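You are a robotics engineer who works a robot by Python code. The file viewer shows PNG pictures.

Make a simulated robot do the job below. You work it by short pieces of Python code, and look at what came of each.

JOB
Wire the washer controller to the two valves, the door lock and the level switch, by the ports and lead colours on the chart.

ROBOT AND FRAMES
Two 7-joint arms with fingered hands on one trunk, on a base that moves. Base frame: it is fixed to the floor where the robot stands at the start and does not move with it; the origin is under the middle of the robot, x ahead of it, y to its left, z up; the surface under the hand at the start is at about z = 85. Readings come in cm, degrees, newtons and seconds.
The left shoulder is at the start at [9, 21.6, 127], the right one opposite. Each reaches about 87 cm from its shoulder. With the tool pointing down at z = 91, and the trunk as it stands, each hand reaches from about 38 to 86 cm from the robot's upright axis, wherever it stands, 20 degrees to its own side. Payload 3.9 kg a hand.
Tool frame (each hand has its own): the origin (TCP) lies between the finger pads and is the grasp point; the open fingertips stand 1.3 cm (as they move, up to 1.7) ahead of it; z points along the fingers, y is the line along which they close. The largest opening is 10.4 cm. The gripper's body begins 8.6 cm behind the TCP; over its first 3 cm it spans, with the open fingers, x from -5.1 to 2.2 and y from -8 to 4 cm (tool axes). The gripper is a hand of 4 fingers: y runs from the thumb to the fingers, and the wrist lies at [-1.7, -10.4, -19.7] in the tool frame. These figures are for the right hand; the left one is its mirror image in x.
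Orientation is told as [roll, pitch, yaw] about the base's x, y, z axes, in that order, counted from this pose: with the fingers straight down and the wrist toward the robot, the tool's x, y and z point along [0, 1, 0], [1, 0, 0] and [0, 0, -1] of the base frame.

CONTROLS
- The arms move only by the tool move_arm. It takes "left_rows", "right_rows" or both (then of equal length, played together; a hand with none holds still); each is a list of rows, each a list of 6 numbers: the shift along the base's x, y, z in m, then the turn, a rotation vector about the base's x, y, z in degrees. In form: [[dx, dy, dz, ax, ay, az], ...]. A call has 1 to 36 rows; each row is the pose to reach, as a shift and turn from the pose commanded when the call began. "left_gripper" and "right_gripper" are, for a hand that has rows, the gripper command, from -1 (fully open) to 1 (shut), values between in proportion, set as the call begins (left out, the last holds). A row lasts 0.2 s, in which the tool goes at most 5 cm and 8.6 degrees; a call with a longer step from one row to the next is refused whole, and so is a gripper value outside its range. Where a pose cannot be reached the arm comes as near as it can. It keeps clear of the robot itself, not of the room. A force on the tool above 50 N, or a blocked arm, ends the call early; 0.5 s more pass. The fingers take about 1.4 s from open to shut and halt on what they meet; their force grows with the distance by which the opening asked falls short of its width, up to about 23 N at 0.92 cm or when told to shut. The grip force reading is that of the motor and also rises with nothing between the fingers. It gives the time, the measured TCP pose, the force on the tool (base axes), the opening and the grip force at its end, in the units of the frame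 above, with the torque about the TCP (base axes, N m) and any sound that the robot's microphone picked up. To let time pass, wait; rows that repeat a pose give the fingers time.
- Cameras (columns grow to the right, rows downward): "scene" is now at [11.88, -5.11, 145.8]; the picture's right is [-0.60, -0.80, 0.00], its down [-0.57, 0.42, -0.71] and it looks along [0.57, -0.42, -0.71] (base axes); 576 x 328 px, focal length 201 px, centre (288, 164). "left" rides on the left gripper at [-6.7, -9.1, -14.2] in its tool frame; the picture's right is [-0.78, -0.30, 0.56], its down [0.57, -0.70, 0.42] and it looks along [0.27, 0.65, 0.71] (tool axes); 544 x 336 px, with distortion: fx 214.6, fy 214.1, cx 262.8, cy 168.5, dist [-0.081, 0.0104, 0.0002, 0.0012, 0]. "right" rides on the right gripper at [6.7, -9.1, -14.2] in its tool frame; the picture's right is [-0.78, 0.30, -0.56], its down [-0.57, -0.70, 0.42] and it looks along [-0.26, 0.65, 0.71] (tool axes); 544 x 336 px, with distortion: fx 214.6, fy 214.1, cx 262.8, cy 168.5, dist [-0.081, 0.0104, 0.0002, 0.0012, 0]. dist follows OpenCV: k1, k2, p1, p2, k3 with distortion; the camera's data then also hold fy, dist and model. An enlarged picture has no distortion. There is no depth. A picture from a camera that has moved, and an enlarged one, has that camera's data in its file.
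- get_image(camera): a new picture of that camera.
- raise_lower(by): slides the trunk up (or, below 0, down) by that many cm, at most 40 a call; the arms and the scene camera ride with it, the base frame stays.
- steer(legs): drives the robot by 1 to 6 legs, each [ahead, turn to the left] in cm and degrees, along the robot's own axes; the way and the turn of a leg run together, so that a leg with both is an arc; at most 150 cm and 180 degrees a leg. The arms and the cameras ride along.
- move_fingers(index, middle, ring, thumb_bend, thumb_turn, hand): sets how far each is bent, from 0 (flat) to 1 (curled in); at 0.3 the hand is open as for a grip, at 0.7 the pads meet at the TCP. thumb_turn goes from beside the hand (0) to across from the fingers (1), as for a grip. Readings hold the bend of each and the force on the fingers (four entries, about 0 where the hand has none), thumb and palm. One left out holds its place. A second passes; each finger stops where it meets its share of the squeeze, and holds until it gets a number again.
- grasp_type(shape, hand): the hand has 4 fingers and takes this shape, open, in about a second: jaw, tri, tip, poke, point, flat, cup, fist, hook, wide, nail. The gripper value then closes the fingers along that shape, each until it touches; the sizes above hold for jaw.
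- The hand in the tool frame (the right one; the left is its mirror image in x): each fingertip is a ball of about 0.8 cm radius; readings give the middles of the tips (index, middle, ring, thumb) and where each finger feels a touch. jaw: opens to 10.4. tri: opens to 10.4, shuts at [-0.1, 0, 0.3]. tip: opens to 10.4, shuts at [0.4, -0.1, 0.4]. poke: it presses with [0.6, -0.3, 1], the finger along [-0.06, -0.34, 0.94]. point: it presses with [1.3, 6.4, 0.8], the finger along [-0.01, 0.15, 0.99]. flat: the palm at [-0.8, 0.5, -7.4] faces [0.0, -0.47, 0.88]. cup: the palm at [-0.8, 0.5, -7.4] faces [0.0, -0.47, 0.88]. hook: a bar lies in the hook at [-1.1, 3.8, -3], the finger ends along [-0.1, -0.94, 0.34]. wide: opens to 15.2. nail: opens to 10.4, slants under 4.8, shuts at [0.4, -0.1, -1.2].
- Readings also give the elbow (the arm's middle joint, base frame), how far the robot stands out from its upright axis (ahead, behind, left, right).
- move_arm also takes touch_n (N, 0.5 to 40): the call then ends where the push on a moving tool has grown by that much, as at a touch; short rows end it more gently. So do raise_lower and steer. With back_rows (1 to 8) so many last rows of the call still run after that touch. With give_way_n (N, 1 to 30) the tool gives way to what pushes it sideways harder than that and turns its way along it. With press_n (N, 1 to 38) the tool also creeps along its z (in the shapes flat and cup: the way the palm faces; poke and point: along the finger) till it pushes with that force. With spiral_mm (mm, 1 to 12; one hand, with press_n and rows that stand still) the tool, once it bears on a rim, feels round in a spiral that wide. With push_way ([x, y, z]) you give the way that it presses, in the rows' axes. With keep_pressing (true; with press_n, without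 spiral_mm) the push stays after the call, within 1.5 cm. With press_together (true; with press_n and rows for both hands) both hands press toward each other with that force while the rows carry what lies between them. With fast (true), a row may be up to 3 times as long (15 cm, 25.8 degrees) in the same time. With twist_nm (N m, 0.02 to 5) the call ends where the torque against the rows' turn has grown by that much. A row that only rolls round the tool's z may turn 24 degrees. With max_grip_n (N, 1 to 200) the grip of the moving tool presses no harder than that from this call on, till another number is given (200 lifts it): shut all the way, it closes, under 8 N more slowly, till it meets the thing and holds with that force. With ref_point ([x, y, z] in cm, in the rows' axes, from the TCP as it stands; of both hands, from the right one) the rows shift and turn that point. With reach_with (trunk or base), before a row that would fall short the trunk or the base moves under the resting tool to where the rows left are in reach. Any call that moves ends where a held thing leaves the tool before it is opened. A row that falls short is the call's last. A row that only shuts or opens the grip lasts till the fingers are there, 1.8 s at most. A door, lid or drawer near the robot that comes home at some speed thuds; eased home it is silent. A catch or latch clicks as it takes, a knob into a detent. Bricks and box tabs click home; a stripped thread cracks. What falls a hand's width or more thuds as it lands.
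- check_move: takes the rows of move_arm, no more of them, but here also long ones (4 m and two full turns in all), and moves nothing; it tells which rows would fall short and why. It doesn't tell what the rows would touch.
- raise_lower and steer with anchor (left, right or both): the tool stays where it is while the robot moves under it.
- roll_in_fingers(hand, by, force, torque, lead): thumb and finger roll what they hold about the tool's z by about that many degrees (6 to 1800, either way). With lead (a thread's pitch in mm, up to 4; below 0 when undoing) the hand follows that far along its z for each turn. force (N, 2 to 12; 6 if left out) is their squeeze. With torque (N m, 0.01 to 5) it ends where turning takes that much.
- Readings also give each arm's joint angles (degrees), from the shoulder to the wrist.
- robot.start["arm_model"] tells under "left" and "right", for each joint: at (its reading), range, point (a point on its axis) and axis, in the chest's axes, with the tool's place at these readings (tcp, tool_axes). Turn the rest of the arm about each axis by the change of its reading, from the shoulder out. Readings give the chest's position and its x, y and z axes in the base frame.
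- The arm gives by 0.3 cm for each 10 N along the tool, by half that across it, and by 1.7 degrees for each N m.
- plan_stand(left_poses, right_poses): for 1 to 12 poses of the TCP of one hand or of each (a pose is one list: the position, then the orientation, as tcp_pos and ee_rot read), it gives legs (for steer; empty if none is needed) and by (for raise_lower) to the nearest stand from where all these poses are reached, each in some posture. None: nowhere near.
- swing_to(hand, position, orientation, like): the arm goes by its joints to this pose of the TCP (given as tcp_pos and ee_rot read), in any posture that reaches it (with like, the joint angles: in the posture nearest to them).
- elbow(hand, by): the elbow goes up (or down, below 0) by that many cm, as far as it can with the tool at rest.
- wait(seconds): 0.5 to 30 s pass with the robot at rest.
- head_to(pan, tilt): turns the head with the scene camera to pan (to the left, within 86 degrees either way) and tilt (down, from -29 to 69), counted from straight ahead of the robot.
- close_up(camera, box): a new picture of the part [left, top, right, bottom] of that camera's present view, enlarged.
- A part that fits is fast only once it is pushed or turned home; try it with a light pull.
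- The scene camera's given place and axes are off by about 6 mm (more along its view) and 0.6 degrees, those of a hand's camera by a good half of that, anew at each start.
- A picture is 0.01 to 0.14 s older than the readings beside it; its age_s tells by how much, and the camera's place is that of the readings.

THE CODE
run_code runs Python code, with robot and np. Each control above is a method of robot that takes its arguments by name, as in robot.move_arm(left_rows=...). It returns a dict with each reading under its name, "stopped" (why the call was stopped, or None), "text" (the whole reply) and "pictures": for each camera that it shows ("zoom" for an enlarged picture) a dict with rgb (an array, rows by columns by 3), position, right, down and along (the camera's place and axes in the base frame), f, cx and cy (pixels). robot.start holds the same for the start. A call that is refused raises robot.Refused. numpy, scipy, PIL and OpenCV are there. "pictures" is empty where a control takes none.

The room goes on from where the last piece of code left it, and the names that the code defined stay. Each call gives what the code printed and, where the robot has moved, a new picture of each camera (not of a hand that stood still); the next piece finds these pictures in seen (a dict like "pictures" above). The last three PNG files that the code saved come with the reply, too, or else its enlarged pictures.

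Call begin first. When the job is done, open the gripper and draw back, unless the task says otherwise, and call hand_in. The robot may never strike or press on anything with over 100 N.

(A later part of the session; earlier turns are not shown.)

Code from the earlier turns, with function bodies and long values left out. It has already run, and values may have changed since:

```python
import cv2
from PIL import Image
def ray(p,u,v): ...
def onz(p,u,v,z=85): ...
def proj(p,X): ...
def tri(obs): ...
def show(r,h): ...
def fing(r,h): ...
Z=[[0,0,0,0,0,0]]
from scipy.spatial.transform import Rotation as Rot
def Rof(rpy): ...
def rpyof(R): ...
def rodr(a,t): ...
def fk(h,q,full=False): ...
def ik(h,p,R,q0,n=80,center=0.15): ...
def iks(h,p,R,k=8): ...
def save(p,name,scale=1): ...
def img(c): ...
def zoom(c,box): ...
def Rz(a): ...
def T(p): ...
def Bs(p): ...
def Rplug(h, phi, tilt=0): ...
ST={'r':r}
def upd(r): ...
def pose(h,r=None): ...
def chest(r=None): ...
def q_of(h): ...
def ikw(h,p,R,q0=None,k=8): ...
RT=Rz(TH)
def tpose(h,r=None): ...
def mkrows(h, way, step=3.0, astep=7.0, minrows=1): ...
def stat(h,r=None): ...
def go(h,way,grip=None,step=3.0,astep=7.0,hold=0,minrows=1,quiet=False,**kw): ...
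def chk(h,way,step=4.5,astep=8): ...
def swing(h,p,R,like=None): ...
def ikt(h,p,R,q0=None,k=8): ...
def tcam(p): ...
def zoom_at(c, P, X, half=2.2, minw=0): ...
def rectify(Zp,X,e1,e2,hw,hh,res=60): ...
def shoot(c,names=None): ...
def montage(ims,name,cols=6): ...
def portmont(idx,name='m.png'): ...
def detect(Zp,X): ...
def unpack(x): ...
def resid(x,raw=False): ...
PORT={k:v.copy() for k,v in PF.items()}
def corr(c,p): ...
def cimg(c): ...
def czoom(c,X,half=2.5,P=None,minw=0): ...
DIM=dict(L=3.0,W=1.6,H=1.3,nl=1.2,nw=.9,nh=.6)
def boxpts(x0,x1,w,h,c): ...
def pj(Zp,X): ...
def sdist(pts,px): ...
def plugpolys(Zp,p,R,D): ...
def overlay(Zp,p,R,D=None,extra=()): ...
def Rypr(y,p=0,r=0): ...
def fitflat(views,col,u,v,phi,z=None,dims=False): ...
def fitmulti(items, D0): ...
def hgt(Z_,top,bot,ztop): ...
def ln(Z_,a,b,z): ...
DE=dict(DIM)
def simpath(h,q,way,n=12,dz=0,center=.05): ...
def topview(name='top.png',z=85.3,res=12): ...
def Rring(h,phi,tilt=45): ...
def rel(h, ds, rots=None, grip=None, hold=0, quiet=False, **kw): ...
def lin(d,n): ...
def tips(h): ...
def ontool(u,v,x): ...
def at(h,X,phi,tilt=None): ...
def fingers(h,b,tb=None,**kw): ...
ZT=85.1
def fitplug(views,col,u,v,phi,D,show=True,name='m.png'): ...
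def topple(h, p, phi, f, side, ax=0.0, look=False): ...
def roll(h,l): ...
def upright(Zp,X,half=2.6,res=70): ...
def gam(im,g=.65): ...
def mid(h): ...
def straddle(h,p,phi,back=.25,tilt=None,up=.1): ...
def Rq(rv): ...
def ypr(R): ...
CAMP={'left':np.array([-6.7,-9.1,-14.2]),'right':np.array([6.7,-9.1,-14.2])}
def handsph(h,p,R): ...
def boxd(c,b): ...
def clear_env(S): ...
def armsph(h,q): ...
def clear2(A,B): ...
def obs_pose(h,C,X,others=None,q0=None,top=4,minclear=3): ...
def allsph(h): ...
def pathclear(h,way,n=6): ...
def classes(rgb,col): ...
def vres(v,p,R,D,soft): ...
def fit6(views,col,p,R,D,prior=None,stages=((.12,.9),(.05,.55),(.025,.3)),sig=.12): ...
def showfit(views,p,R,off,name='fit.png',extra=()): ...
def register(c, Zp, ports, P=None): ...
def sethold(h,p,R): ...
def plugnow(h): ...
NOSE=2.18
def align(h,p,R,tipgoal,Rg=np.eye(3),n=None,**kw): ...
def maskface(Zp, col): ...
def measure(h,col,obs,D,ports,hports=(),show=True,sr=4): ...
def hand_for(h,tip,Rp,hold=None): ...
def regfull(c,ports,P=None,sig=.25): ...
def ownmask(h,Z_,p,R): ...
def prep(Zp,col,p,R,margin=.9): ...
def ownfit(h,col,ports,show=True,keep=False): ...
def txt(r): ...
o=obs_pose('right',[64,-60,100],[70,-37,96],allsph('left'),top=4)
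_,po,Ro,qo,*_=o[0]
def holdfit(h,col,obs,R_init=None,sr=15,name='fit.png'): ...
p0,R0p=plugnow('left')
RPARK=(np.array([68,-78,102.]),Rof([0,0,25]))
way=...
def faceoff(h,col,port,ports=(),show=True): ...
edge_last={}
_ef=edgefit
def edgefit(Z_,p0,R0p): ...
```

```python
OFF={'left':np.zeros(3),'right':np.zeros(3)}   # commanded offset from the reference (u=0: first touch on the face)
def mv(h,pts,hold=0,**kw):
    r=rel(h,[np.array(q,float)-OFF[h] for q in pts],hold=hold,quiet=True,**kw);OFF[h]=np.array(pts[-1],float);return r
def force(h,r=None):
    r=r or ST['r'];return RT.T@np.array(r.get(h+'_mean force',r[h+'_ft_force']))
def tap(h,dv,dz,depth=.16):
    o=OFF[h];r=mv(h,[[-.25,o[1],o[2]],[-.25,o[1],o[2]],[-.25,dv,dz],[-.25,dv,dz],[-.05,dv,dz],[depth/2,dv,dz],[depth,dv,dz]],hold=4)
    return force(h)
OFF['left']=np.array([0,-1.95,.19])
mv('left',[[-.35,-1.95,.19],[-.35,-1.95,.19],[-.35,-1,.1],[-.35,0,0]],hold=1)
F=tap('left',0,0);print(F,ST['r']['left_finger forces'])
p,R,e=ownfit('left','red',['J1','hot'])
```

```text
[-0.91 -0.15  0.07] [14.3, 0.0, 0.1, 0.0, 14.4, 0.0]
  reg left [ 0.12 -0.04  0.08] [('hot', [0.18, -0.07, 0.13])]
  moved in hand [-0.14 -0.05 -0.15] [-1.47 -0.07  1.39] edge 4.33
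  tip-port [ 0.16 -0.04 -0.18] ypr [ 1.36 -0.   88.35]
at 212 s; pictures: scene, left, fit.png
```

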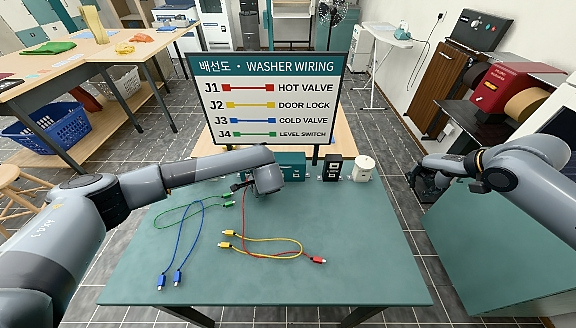

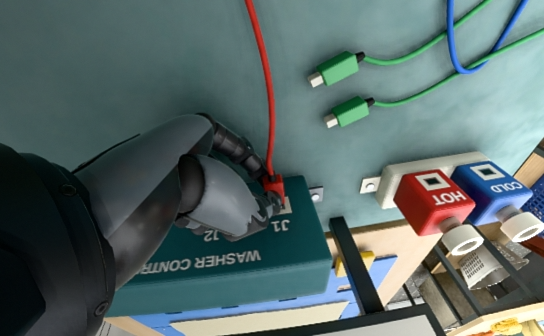

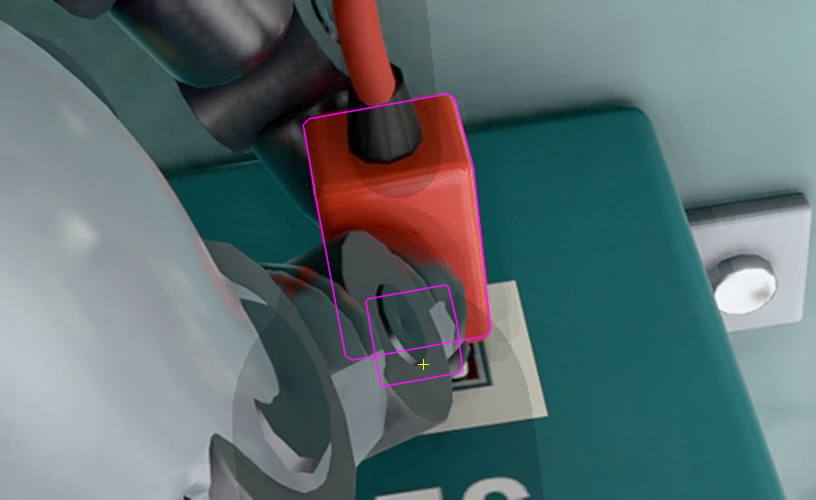

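```python
ims=[]
for dv,dz in[(0,0),(.08,0),(-.08,0),(.04,.08),(.04,-.08),(.16,0),(.04,.16),(.04,-.16)]:
    F=tap('left',dv,dz,.25);print(dv,dz,F,np.array(ST['r']['left_finger forces'])[[0,4]])
    ims.append(gam(rectify(czoom('left',PORT['J1'],1.6),PORT['J1'],[0,-1,0],[0,0,-1],1.5,1.3,100),.6))
montage(ims,'m2.png',4)
```

```text
0 0 [-1.68 -0.    0.58] [14.7 15.2]
0.08 0 [-1.57  0.05 -1.24] [15. 14.]
-0.08 0 [-3.44  0.06 -0.67] [15.2 14.4]
0.04 0.08 [-2.65 -0.03 -1.68] [14.9 13.3]
0.04 -0.08 [-2.37 -0.22 -0.17] [14.8 14.6]
0.16 0 [-2.69 -0.64 -0.48] [14.8 14.5]
0.04 0.16 [-3.28  0.06 -0.03] [15.2 15.1]
0.04 -0.16 [-2.62 -0.22  0.82] [14.5 15.3]
at 231 s; pictures: scene, m2.png
```

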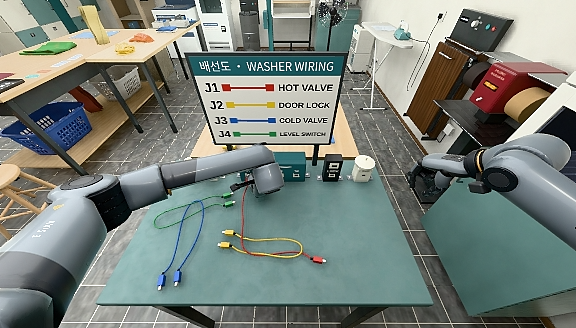

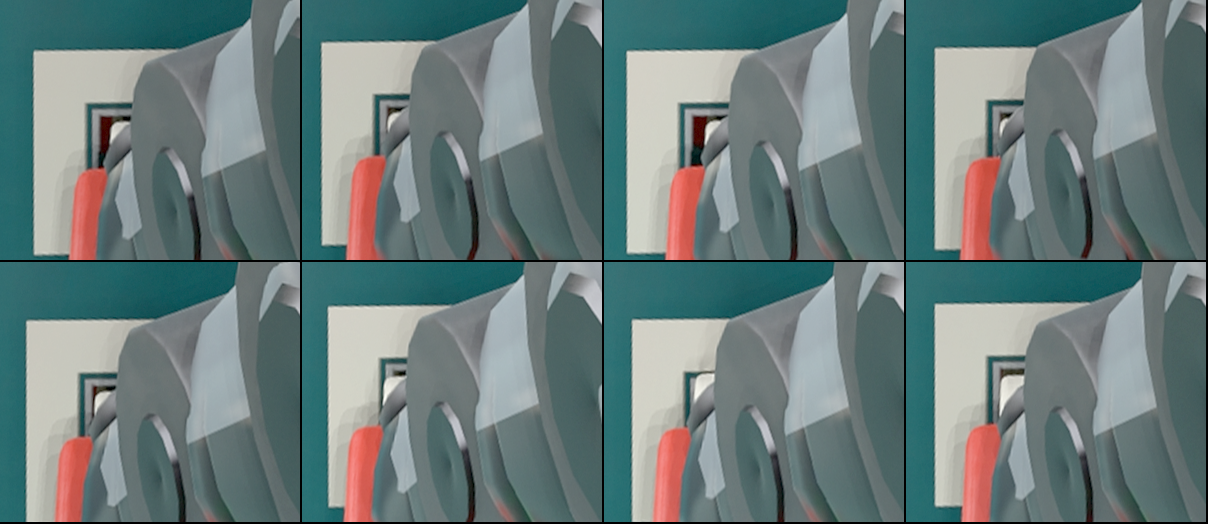

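```python
def portview(h,n,half=1.5,res=100):
    return gam(rectify(czoom(h,PORT[n],half+.3),PORT[n]-[0,0,.5],[0,-1,0],[0,0,-1],half,half+.6,res),.6)
F=tap('left',.04,0,.2);print(F);ims=[portview('left','J1')]
for dpt in np.arange(.3,1.35,.1):
    r=mv('left',[[dpt-.05,.04,0],[dpt,.04,0]],hold=3);F=force('left');print(round(dpt,2),F,np.array(r['left_finger forces'])[[0,4]],tpose('left')[0]);txt(r)
    ims.append(portview('left','J1'))
    if F[0]<-7: break
montage(ims,'m2.png',6)
```

```text
[-1.77 -0.49 -1.1 ]
0.3 [-2.35 -0.36 -1.44] [15. 14.] [ 82.39 -27.69  90.24]
["left joints allow a turn about the tool's z of: [210.0, -40.0]"] []
0.4 [-3.78 -0.77 -0.78] [15.1 14.5] [ 82.25 -27.74  90.23]
["left joints allow a turn about the tool's z of: [210.0, -40.0]"] []
0.5 [-4.22 -0.4  -1.86] [15.7 14. ] [ 82.26 -27.72  90.28]
["left joints allow a turn about the tool's z of: [210.0, -40.0]"] []
0.6 [-5.57 -1.09 -1.26] [15.8 15. ] [ 82.39 -27.74  90.23]
["left joints allow a turn about the tool's z of: [210.0, -40.0]"] []
0.7 [-6.5  -1.14 -0.96] [16.1 15.4] [ 82.5  -27.78  90.26]
["left joints allow a turn about the tool's z of: [210.0, -40.0]"] []
0.8 [-7.57 -1.68 -1.51] [16.1 15.3] [ 82.53 -27.77  90.28]
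["left joints allow a turn about the tool's z of: [210.0, -40.0]"] []
at 240 s; pictures: scene, m2.png
```

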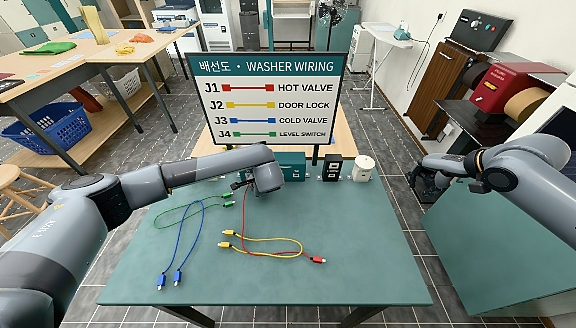

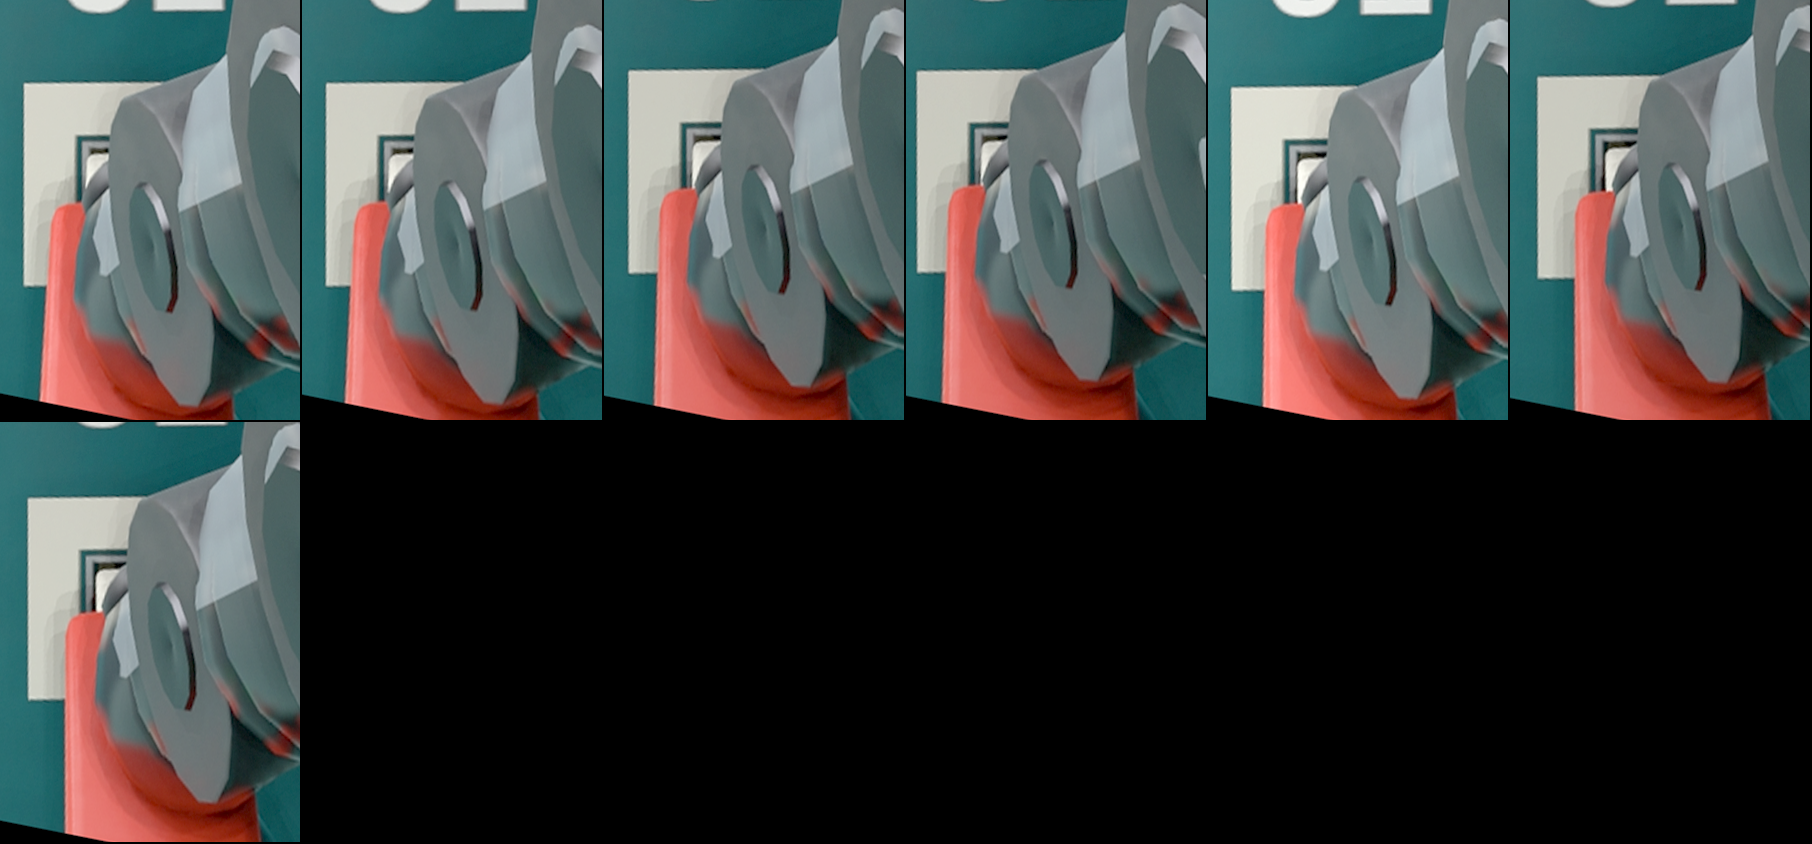

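```python
mv('left',[[.4,.04,0],[0,.04,0],[-.3,.04,0]],hold=1)
p,R,e=ownfit('left','red',['J1','hot'])
ROT={'left':np.zeros(3),'right':np.zeros(3)}
def mvr(h,pts,rots,hold=0,**kw):
    p,R=plugnow(h);ref=p+R[:,0]*NOSE-tpose(h)[0]
    r=rel(h,[np.array(q,float)-OFF[h] for q in pts],[np.array(a,float)-ROT[h] for a in rots],hold=hold,quiet=True,ref_point=ref,**kw);OFF[h]=np.array(pts[-1],float);ROT[h]=np.array(rots[-1],float);return r
for ro in(-6,-3,0,3,6):
    mvr('left',[[-.3,.02,-.02]]*3,[(ROT['left']+[ro,0,0])/2,[ro,0,0],[ro,0,0]])
    F=tap('left',.02,-.02,.35);print(ro,F,ST['r']['left_ft_torque'])
    mv('left',[[-.3,.02,-.02]]*2)
mvr('left',[[-.3,.02,-.02]]*3,[[3,0,0],[0,0,0],[0,0,0]]);
```

```text
reg left [0.1  0.05 0.17] [('hot', [0.15, 0.07, 0.27])]
  moved in hand [-0.16 -0.19 -0.18] [-1.59 -0.09  1.51] edge 4.30
  tip-port [-0.21 -0.04 -0.16] ypr [ 1.58 -0.03 88.21]
-6 [-2.86 -0.51  0.29] [-0.01, 0.04, 0.05]
-3 [-3.05 -0.22  0.1 ] [0.01, 0.04, 0.06]
0 [-2.44 -0.21 -0.5 ] [-0.02, 0.02, 0.03]
3 [-2.77 -0.52 -1.14] [0.02, 0.06, 0.05]
6 [-3.63 -0.15 -1.3 ] [-0.01, 0.05, 0.0]
at 260 s; pictures: scene, left, fit.png
```

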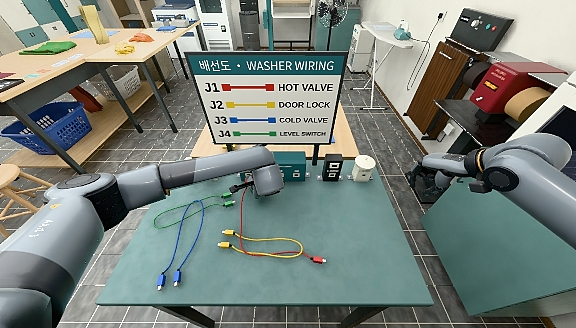

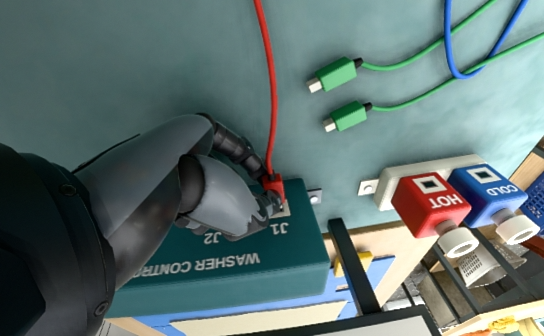

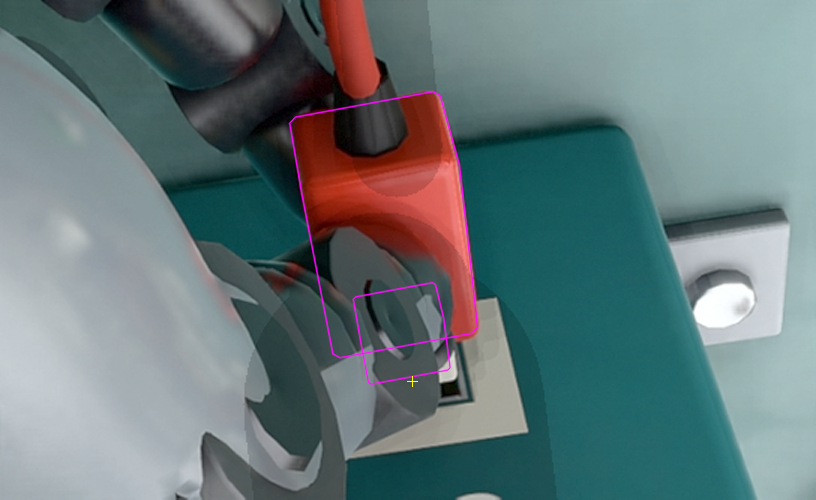

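```python
mv('left',[[-1,0,0],[-2,0,.3],[-3,0,.6]],hold=1)
r=upd(robot.move_fingers(hand='left',thumb_bend=1.0));fing(r,'left');print(r['left_opening'],r['left_grip_force'],r['stopped'])
r=upd(robot.move_fingers(hand='left',thumb_bend=1.0,index=1.0));fing(r,'left');print(r['left_opening'],r['left_grip_force'],r['stopped'])
p,R,e=ownfit('left','red',['J1','hot'])
```

```text
bend [0.57, 1.0, 1.0, 0.73, 0.96] tips [[-0.91, 2.45, 0.49], [1.11, -0.73, -5.65], [2.95, -0.97, -6.26], [-1.02, 0.31, -0.31]] ff [17.4, 0.0, 0.0, 0.0, 17.4, 0.0]
0.74 17.6 None
  bend [0.52, 1.0, 1.0, 0.8, 0.99] tips [[-0.94, 2.73, 0.71], [1.11, -0.73, -5.65], [2.95, -0.97, -6.26], [-0.84, 1.0, -0.54]] ff [6.6, 0.0, 0.0, 0.0, 5.5, 0.1]
0.63 5.7 None
  reg left [0.16 0.02 0.18] [('J1', [0.16, 0.03, 0.22]), ('hot', [0.19, -0.02, 0.24])]
  moved in hand [-0.21 -0.15 -0.23] [ 3.48  0.2  -3.27] edge 3.96
  tip-port [-3.04 -0.24  0.46] ypr [-3.09 -0.04 93.51]
at 263 s; pictures: scene, left, fit.png
```

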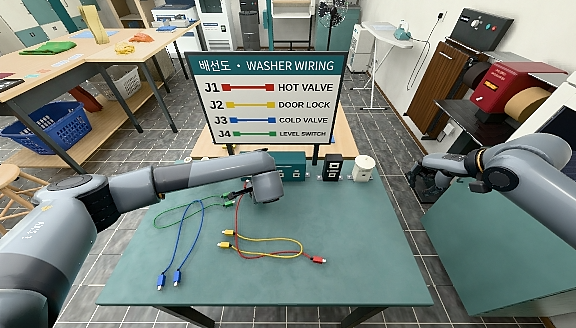

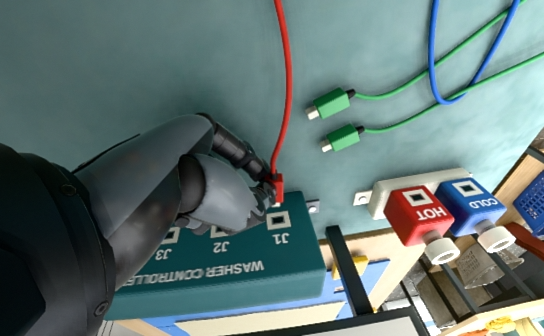

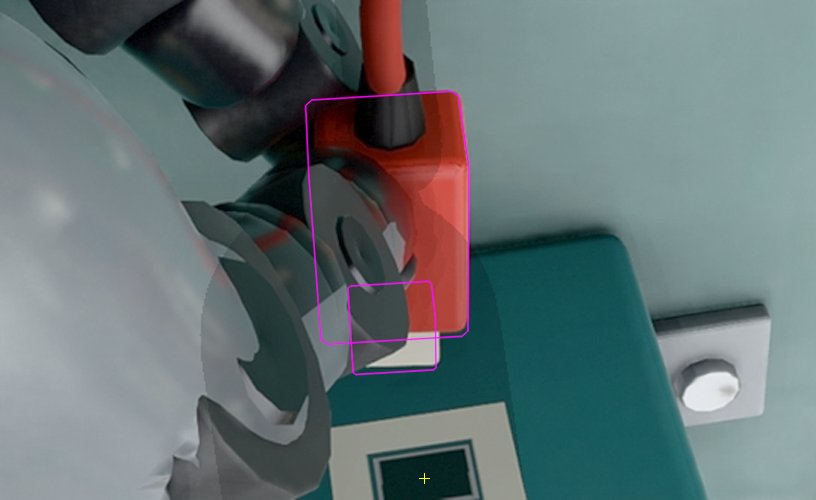

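```python
g=tips('left')[0]-tips('left')[3];print(g/np.linalg.norm(g))
way=[hand_for('left',[78,-28,92.5],Rypr(0,0,60)),hand_for('left',[76,-31,92],Rypr(-10,0,25)),hand_for('left',[72,-38,90],Rypr(-35,0,-5))]
pathclear('left',way);go('left',way,step=2,astep=6,hold=1);fing(ST['r'],'left')
print(tips('left')[[0,3]])
m=mid('left');Lz=czoom('left',m,3);Sz=czoom('scene',m,4,minw=40)
montage([gam(upright(Lz,m,2.6,90),.7),gam(cv2.resize(np.asarray(Sz['rgb']),(816,468),interpolation=cv2.INTER_CUBIC),.7)],'fit.png',2)
```

```text
[ 0.35  0.17 -0.92]
err 0.0 margin 18 hand-env 1.7 arm-env 8.0 other 33.6 q_end [ 22.  50. -48.  84. -37.  56.  14.]
left P [ 71.23 -35.99  90.88] rpy [  61.2  -16.3 -133.9] F [-0.2  0.  -0.4] op 0.6 ff [6.4, 0.0, 0.0, 0.0, 5.7, 0.1] q [ 19  46 -43  83 -42  58  16]  
  bend [0.52, 1.0, 1.0, 0.8, 0.99] tips [[-0.94, 2.73, 0.71], [1.11, -0.73, -5.65], [2.95, -0.97, -6.26], [-0.84, 1.0, -0.54]] ff [6.4, 0.0, 0.0, 0.0, 5.7, 0.1]
[[ 69.31 -38.23  90.53]
 [ 69.84 -36.17  90.7 ]]
at 268 s; pictures: scene, left, fit.png
```

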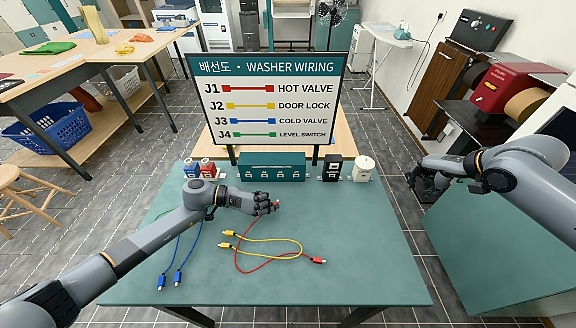

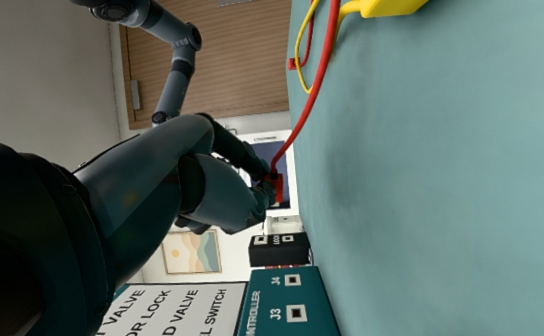

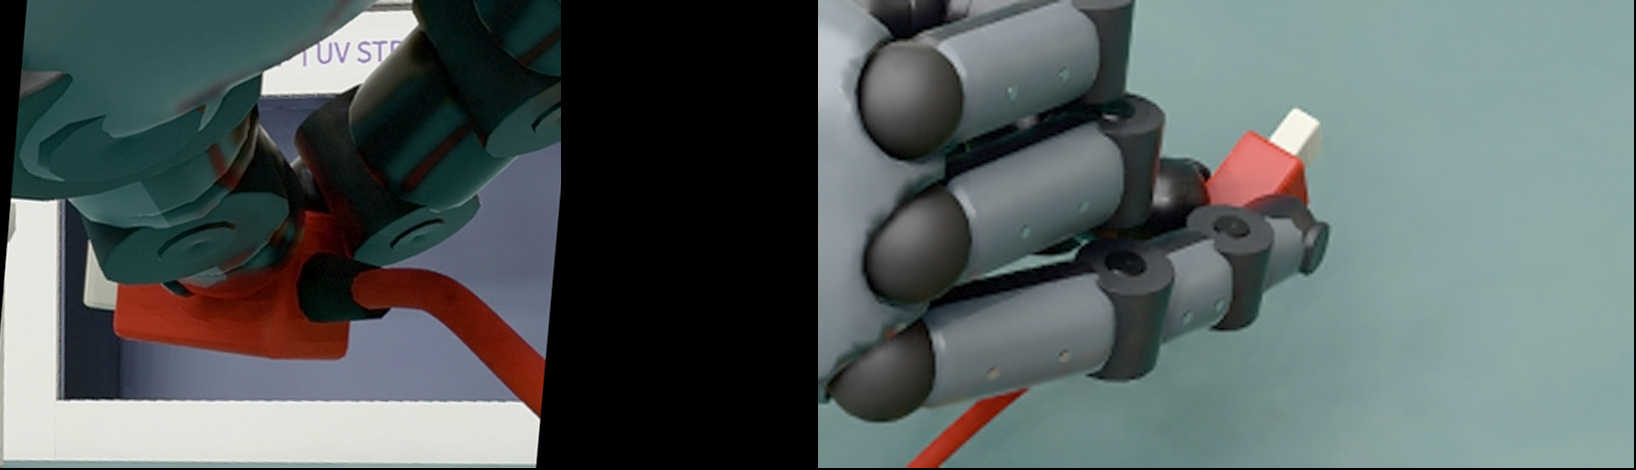

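```python
R=Rof([50,-8,-134]);pcur=mid('left');PCn=(np.array(ST['r']['left_fingertips'])[0]+np.array(ST['r']['left_fingertips'])[3])/2
way=[(np.array([70,-38,88.2])-R@PCn,R)];pathclear('left',way)
print('cam z at touch',(np.array([70,-38,86.4])-R@PCn+R@CAMP['left'])[2])
go('left',way,step=1.5,astep=4,hold=1)
rel('left',lin([0,0,-2.4],16),touch_n=1.5);print(tips('left')[[0,3]])
fingers('left',.5,.6,thumb_turn=.945)
rel('left',lin([0,0,4],5),hold=1)
m=np.array([70.5,-38,85.9]);Lz=czoom('left',m,3);Sz=czoom('scene',m,4,minw=40)
montage([gam(upright(Lz,m,2.6,90),.7),gam(cv2.resize(np.asarray(Sz['rgb']),(816,468),interpolation=cv2.INTER_CUBIC),.7)],'fit.png',2)
```

```text
err 0.0 margin 58 hand-env 1.5 arm-env 8.3 other 37.3 q_end [ 29.  49. -52.  82. -51.  54.  27.]
cam z at touch 89.55942307792394
left P [ 71.65 -36.88  88.64] rpy [  49.5   -8.1 -134. ] F [-0.   0.5 -0.1] op 0.6 ff [6.4, 0.0, 0.0, 0.1, 5.8, 0.1] q [ 29  49 -51  82 -51  55  28]  
left P [ 71.81 -36.79  86.87] rpy [  49.6   -8.2 -134.1] F [-0.3  0.1  0.5] op 0.6 ff [6.3, 0.0, 0.0, 0.0, 6.1, 0.1] q [ 28  47 -52  79 -51  55  25] STOP stopped in row 14 (left hand): the force on the tool changed by as much as was asked; the commanded pose now lies on the row's line, as far along as the tool got
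[[ 69.76 -38.81  86.1 ]
 [ 70.41 -36.87  86.73]]
  tips [-1.04  3.22  0.64] [-0.29 -3.69  0.24] op 5.41 ff [0.0, 0.0, 0.0, 0.0, 2.5, 0.0] bend [0.5, 1.0, 1.0, 0.5, 0.98]
left P [ 71.71 -36.84  90.78] rpy [  49.6   -8.2 -134.1] F [ 0.2  0.5 -0.1] op 4.44 ff [0.0, 0.0, 0.1, 0.0, 0.0, 0.0] q [ 30  51 -50  85 -51  55  30]
at 275 s; pictures: scene, left, fit.png
```

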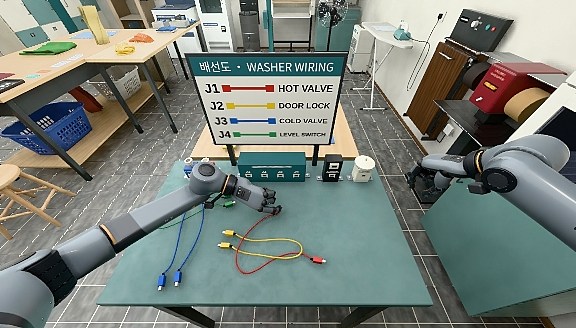

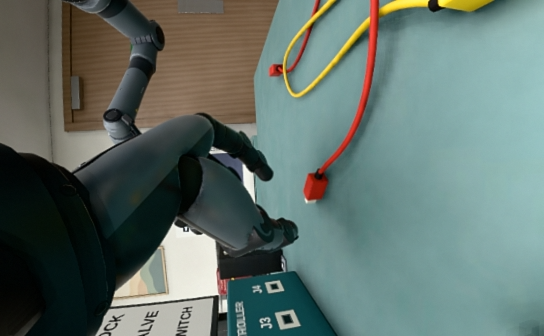

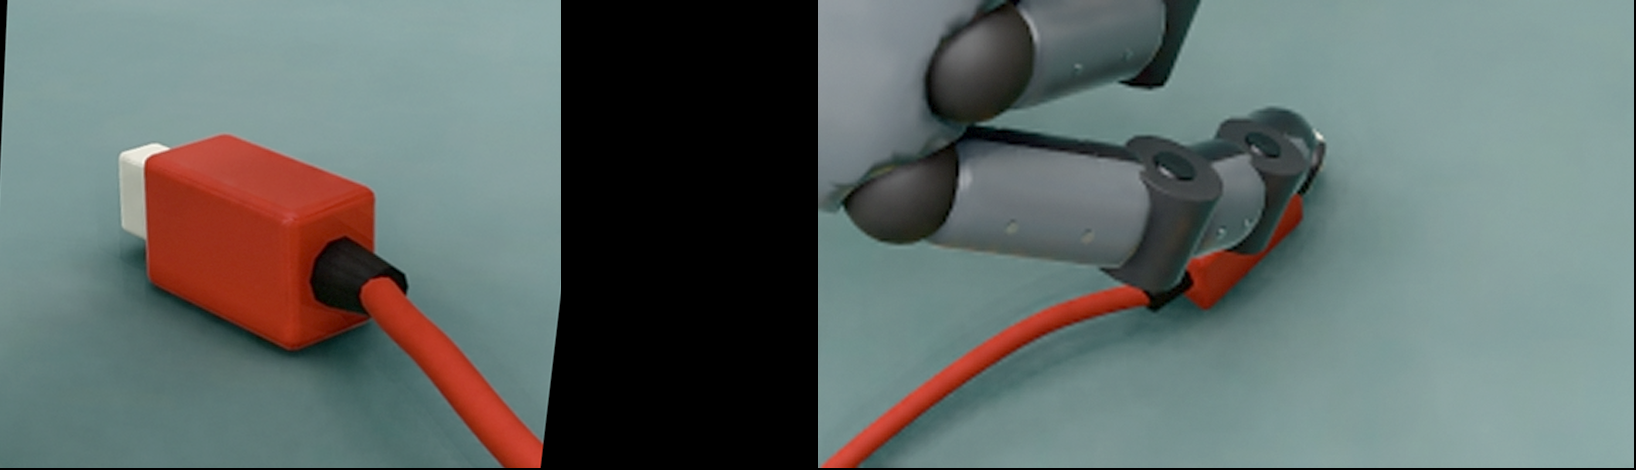

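```python
for b in(.6,.63,.66,.69,.72,.75):
    r=upd(robot.move_fingers(hand='left',index=.45,thumb_bend=b,thumb_turn=.945));print('thumb',b,r['left_fingertips'][3],r['left_bend'][3:])
for b in(.58,.6,.62,.64,.66,.7):
    r=upd(robot.move_fingers(hand='left',index=b,thumb_bend=.55));print('index',b,r['left_fingertips'][0],r['left_bend'][0])
fingers('left',.58)
```

```text
thumb 0.6 [-0.86, -2.28, 0.34] [0.54, 0.96]
thumb 0.63 [-0.78, -1.96, 0.32] [0.62, 0.96]
thumb 0.66 [-0.67, -1.46, 0.26] [0.66, 0.97]
thumb 0.69 [-0.69, -1.1, 0.31] [0.69, 0.97]
thumb 0.72 [-0.81, -0.59, 0.16] [0.73, 0.97]
thumb 0.75 [-0.79, -0.02, 0.03] [0.75, 0.98]
index 0.58 [-0.92, 2.47, 0.41] 0.57
index 0.6 [-0.83, 2.05, 0.39] 0.6
index 0.62 [-0.9, 1.89, 0.44] 0.62
index 0.64 [-0.77, 1.59, 0.39] 0.64
index 0.66 [-0.8, 1.34, 0.36] 0.66
index 0.7 [-0.68, 0.75, 0.44] 0.7
  tips [-0.89  2.53  0.37] [-0.7  -2.63  0.3 ] op 3.67 ff [0.0, 0.1, 0.0, 0.1, 0.0, 0.0] bend [0.57, 1.0, 1.0, 0.57, 0.95]
at 287 s; pictures: scene, left
```

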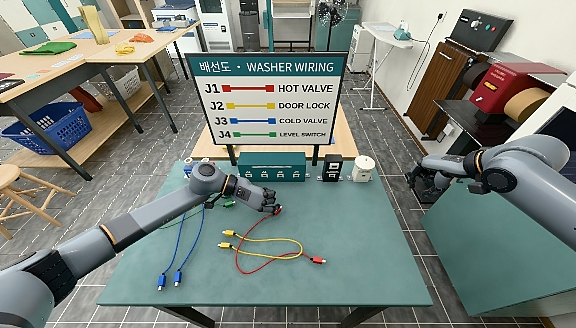

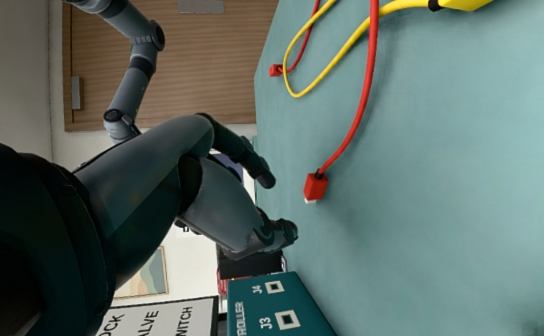

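```python
TILT=52;LEAN=7
PCG={'left':np.array([-.83,.65,.27]),'right':np.array([.83,.65,.27])}
def Rgrip(h,phi,tilt=None):
    return Rring(h,phi,TILT if tilt is None else tilt)@Rq(np.array([1.,0,0])*np.radians(-LEAN))
def at(h,X,phi,tilt=None):
    R=Rgrip(h,phi,tilt);return (np.array(X,float)-R@PCG[h],R)
R=Rgrip('left',0);print('index-thumb line',R@(np.array([-.83,1.9,.42])-[-.8,-.45,.12]),'cam',R@(CAMP['left']-PCG['left']))
def locate(h,col,u,v,phi,obs=('scene',),own=True,name='fit.png'):
    X=[u,v,85.9];vs=([czoom(h,X,3)] if own else [])+[czoom(c,X,4,minw=50) for c in obs];DIM.update(DE)
    p,ph,_,c=fitflat(vs,col,u,v,phi,z=ZT+.8)
    each=[fitflat([Z_],col,p[0],p[1],ph,z=ZT+.8) for Z_ in vs] if len(vs)>1 else []
    print('plug',p,round(ph,1),'cost %.0f'%c,[(e[0][:2].round(2).tolist(),round(e[1],1)) for e in each])
    montage([gam(overlay(Z_,p,Rypr(ph)),.75) for Z_ in vs],name,2);return p,ph
go('left',[at('left',[68.5,-34.5,91],-42)],step=2,hold=1)
p1,ph1=locate('left','red',70.3,-38,-42)
```

```text
index-thumb line [-0.01 -2.37 -0.03] cam [-14.    11.44   3.49]
left P [ 69.32 -34.23  91.76] rpy [  52.4   -4.1 -137.9] F [-0.2 -0.5  0.6] op 3.67 ff [0.1, 0.1, 0.0, 0.0, 0.0, 0.0] q [ 25  57 -48  92 -51  56  25]  
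plug [ 70.78 -37.99  85.9 ] -43.0 cost 209 [([70.64, -37.48], np.float64(-42.0)), ([70.75, -38.04], np.float64(-41.9))]
at 288 s; pictures: scene, left, fit.png
```

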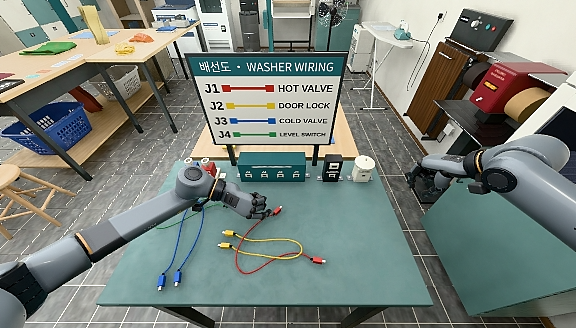

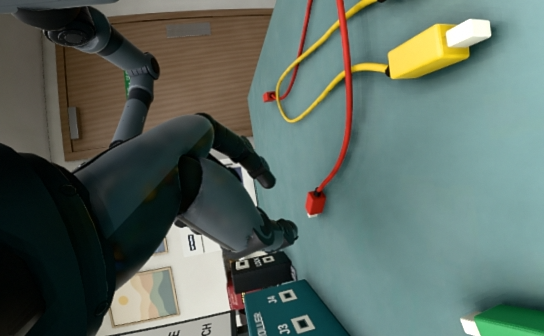

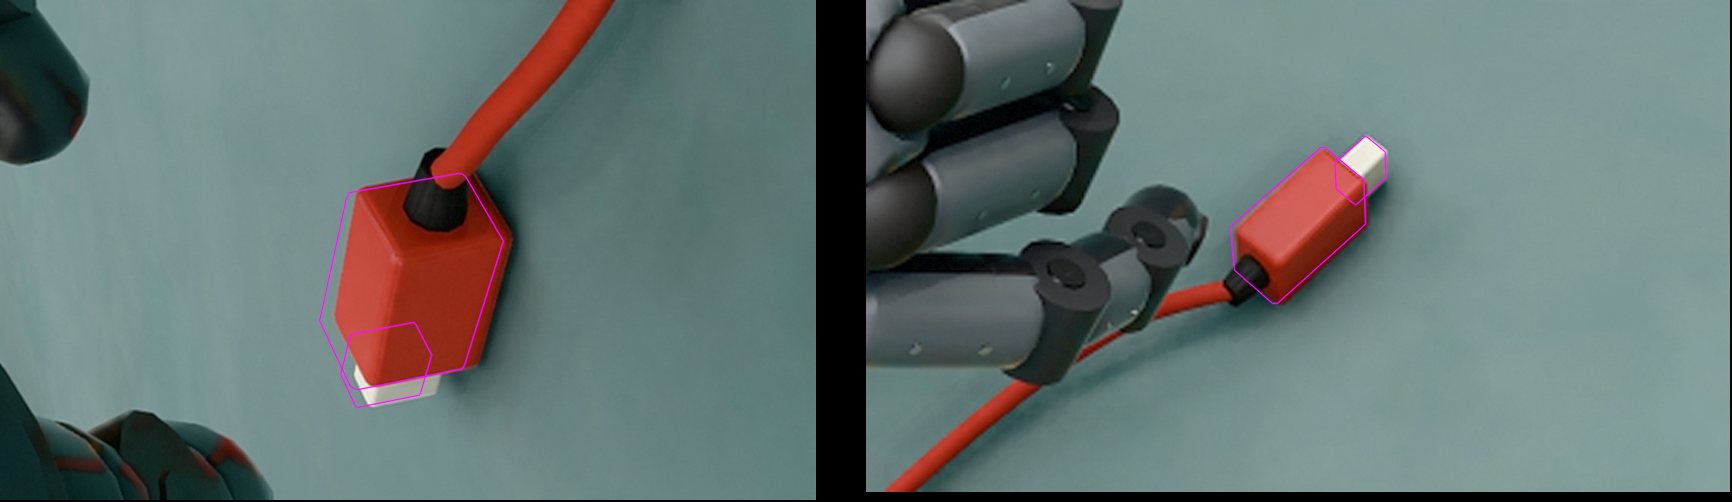

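```python
def locate(h,col,u,v,phi,obs=('scene',),own=True,name='fit.png'):
    X=[u,v,85.9];vs=([czoom(h,X,3)] if own else [])+[czoom(c,X,4,minw=50) for c in obs];DIM.update(DE)
    p,ph,_,c=fitflat(vs,col,u,v,phi,z=ZT+.8 if len(vs)==1 else None)
    print('plug',p,round(ph,1),'cost %.0f'%c)
    montage([gam(overlay(Z_,p,Rypr(ph)),.75) for Z_ in vs],name,2);return p,ph
def straddle(h,p,phi,back=.45):
    fingers(h,.58,.63,thumb_turn=.945)
    R=Rgrip(h,phi);X=np.array([p[0],p[1],ZT+3.4])-Rypr(phi)[:,0]*back+R[:,1]*.25
    go(h,[at(h,X,phi)],step=2,hold=1,quiet=True)
    pt,Rt=tpose(h);d=X-(pt+Rt@PCG[h]);print('err',d)
    r=rel(h,lin([d[0]*.5,d[1]*.5,-2.1+d[2]*.5],6),hold=1,quiet=True,touch_n=2.5);print(tips(h)[[0,3]])
    return r
def pinch(h,tb=.85):
    fingers(h,.625,.68)
    r=rel(h,lin([0,0,-.8],12),touch_n=1.2,quiet=True)
    rel(h,[[0,0,.05]],hold=1,quiet=True);print('tip z',tips(h)[[0,3],2])
    r=upd(robot.move_fingers(hand=h,thumb_bend=tb));fing(r,h);print(tips(h)[[0,3]],r[h+'_opening']);stat(h)
p1=np.array([70.75,-38.0,85.9]);ph1=-42
straddle('left',p1,ph1)
ims=[gam(upright(czoom('left',p1,3.5),p1))]
pinch('left')
ims.append(gam(upright(czoom('left',p1,3.5),p1)));montage(ims,'m2.png',2)
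```

```text
tips [-0.89  2.53  0.37] [-0.67 -1.88  0.34] op 2.89 ff [0.0, 0.0, 0.0, 0.1, 0.0, 0.0] bend [0.57, 1.0, 1.0, 0.62, 0.96]
err [-0.15  0.04 -0.04]
[[ 68.85 -39.26  86.58]
 [ 72.17 -36.35  86.44]]
  tips [-0.76  1.76  0.37] [-0.77 -1.17  0.3 ] op 1.58 ff [0.1, 0.0, 0.0, 0.1, 0.0, 0.0] bend [0.62, 1.0, 1.0, 0.67, 0.97]
left P [ 70.8  -37.61  86.84] rpy [  52.4   -4.1 -137.3] F [-0.8 -0.4  2.1] op 1.51 ff [0.0, 0.1, 0.0, 0.1, 2.0, 0.1] q [ 27  48 -52  82 -53  54  21] STOP stopped in row 9 (left hand): the force on the tool changed by as much as was asked; the commanded pose now lies on the row's line, as far along as the tool got
tip z [86.15 86.07]
  bend [0.55, 1.0, 1.0, 0.76, 0.97] tips [[-0.86, 2.54, 0.48], [1.11, -0.73, -5.65], [2.95, -0.97, -6.26], [-0.93, 0.3, -0.17]] ff [9.7, 0.1, 0.0, 0.1, 9.5, 0.1]
[[ 68.94 -39.13  86.1 ]
 [ 70.21 -37.18  86.28]] 0.86
left P [ 70.94 -37.46  86.89] rpy [  52.4   -4.1 -137.2] F [0.4 0.2 0.3] op 0.86 ff [9.7, 0.1, 0.0, 0.1, 9.5, 0.1] q [ 27  48 -52  82 -53  54  21]
at 297 s; pictures: scene, left, m2.png
```

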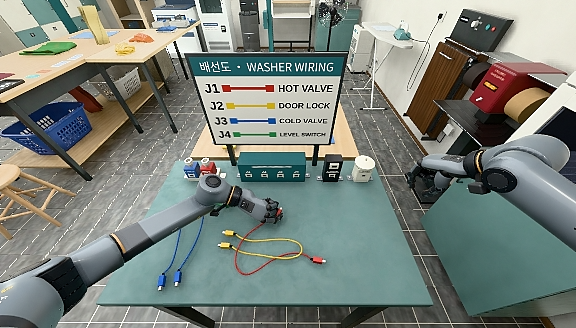

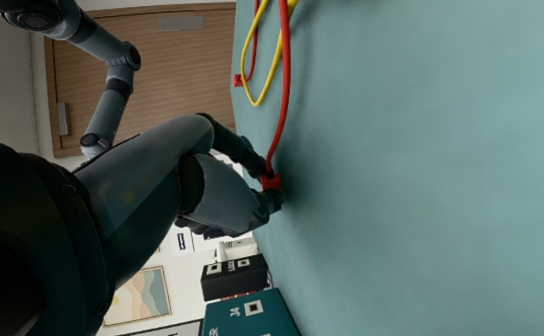

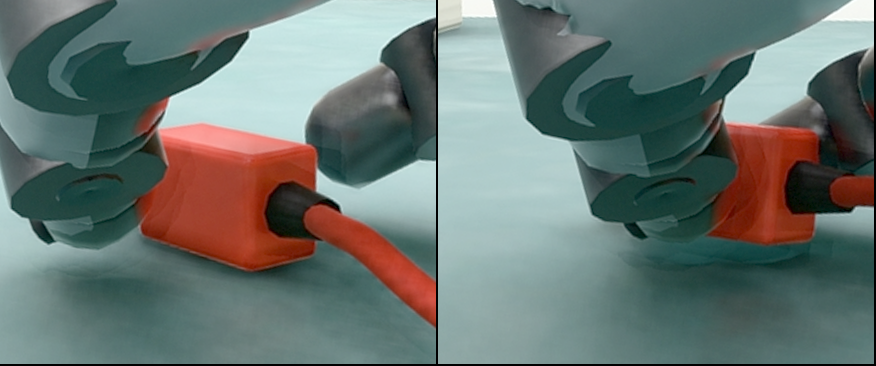

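```python
for kw in(dict(index=.68),dict(index=.73),dict(index=.78)):
    r=upd(robot.move_fingers(hand='left',**kw));t=np.array(r['left_fingertips']);print(kw,t[0],t[3],r['left_bend'],r['left_finger forces'],r['left_opening'],r['left_ft_force'])
Image.fromarray(gam(upright(czoom('left',p1,3.5),p1))).save('l.png')
```

```text
{'index': 0.68} [-0.9   2.81  0.69] [-0.92  0.5  -0.33] [0.52, 1.0, 1.0, 0.77, 0.98] [5.4, 0.1, 0.1, 0.0, 5.2, 0.0] 0.96 [-0.8, 0.5, -0.2]
{'index': 0.73} [-0.9   2.81  0.69] [-1.01  0.52 -0.26] [0.52, 1.0, 1.0, 0.77, 0.97] [5.6, 0.0, 0.0, 0.0, 5.5, 0.1] 0.97 [0.4, -0.3, 0.4]
{'index': 0.78} [-0.9   2.7   0.71] [-0.75  0.5  -0.33] [0.53, 1.0, 1.0, 0.76, 0.98] [6.8, 0.0, 0.1, 0.1, 6.8, 0.1] 0.91 [0.0, 0.6, -0.4]
at 300 s; pictures: scene, l.png
```

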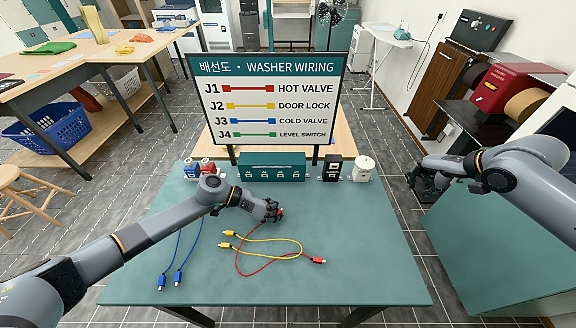

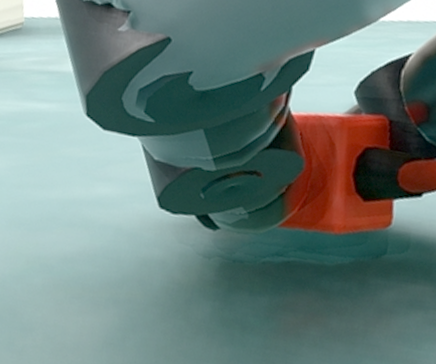

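```python
r=upd(robot.move_fingers(hand='left',thumb_bend=.72))
fingers('left',.57,.65)
rel('left',lin([0,0,5],5),quiet=True)
upd(robot.grasp_type(shape='tip',hand='left'))
r=upd(robot.move_arm(left_rows=Z*3,left_gripper=0.45));fing(r,'left')
go('left',[at('left',[68.5,-34.5,91],-42)],step=2,hold=1)
p1,ph1=locate('left','red',70.3,-38.3,-35)
```

```text
tips [-0.94  2.61  0.36] [-0.93 -0.4   0.13] op 1.58 ff [0.1, 0.0, 0.1, 0.1, 0.0, 0.0] bend [0.56, 1.0, 1.0, 0.72, 0.97]
  bend [0.6, 0.93, 0.95, 0.6, 1.0] tips [[-0.9, 2.06, 0.47], [1.13, -0.42, -4.56], [2.99, -0.67, -5.39], [0.05, -2.25, 0.29]] ff [0.1, 0.0, 0.0, 0.1, 0.1, 0.0]
left P [ 69.35 -34.14  91.69] rpy [  52.1   -4.4 -137.3] F [-0.1 -0.1  0.3] op 2.7 ff [0.0, 0.1, 0.0, 0.1, 0.0, 0.0] q [ 25  57 -48  92 -51  56  25]  
plug [ 70.02 -38.28  85.87] -47.5 cost 90
at 308 s; pictures: scene, left, fit.png
```

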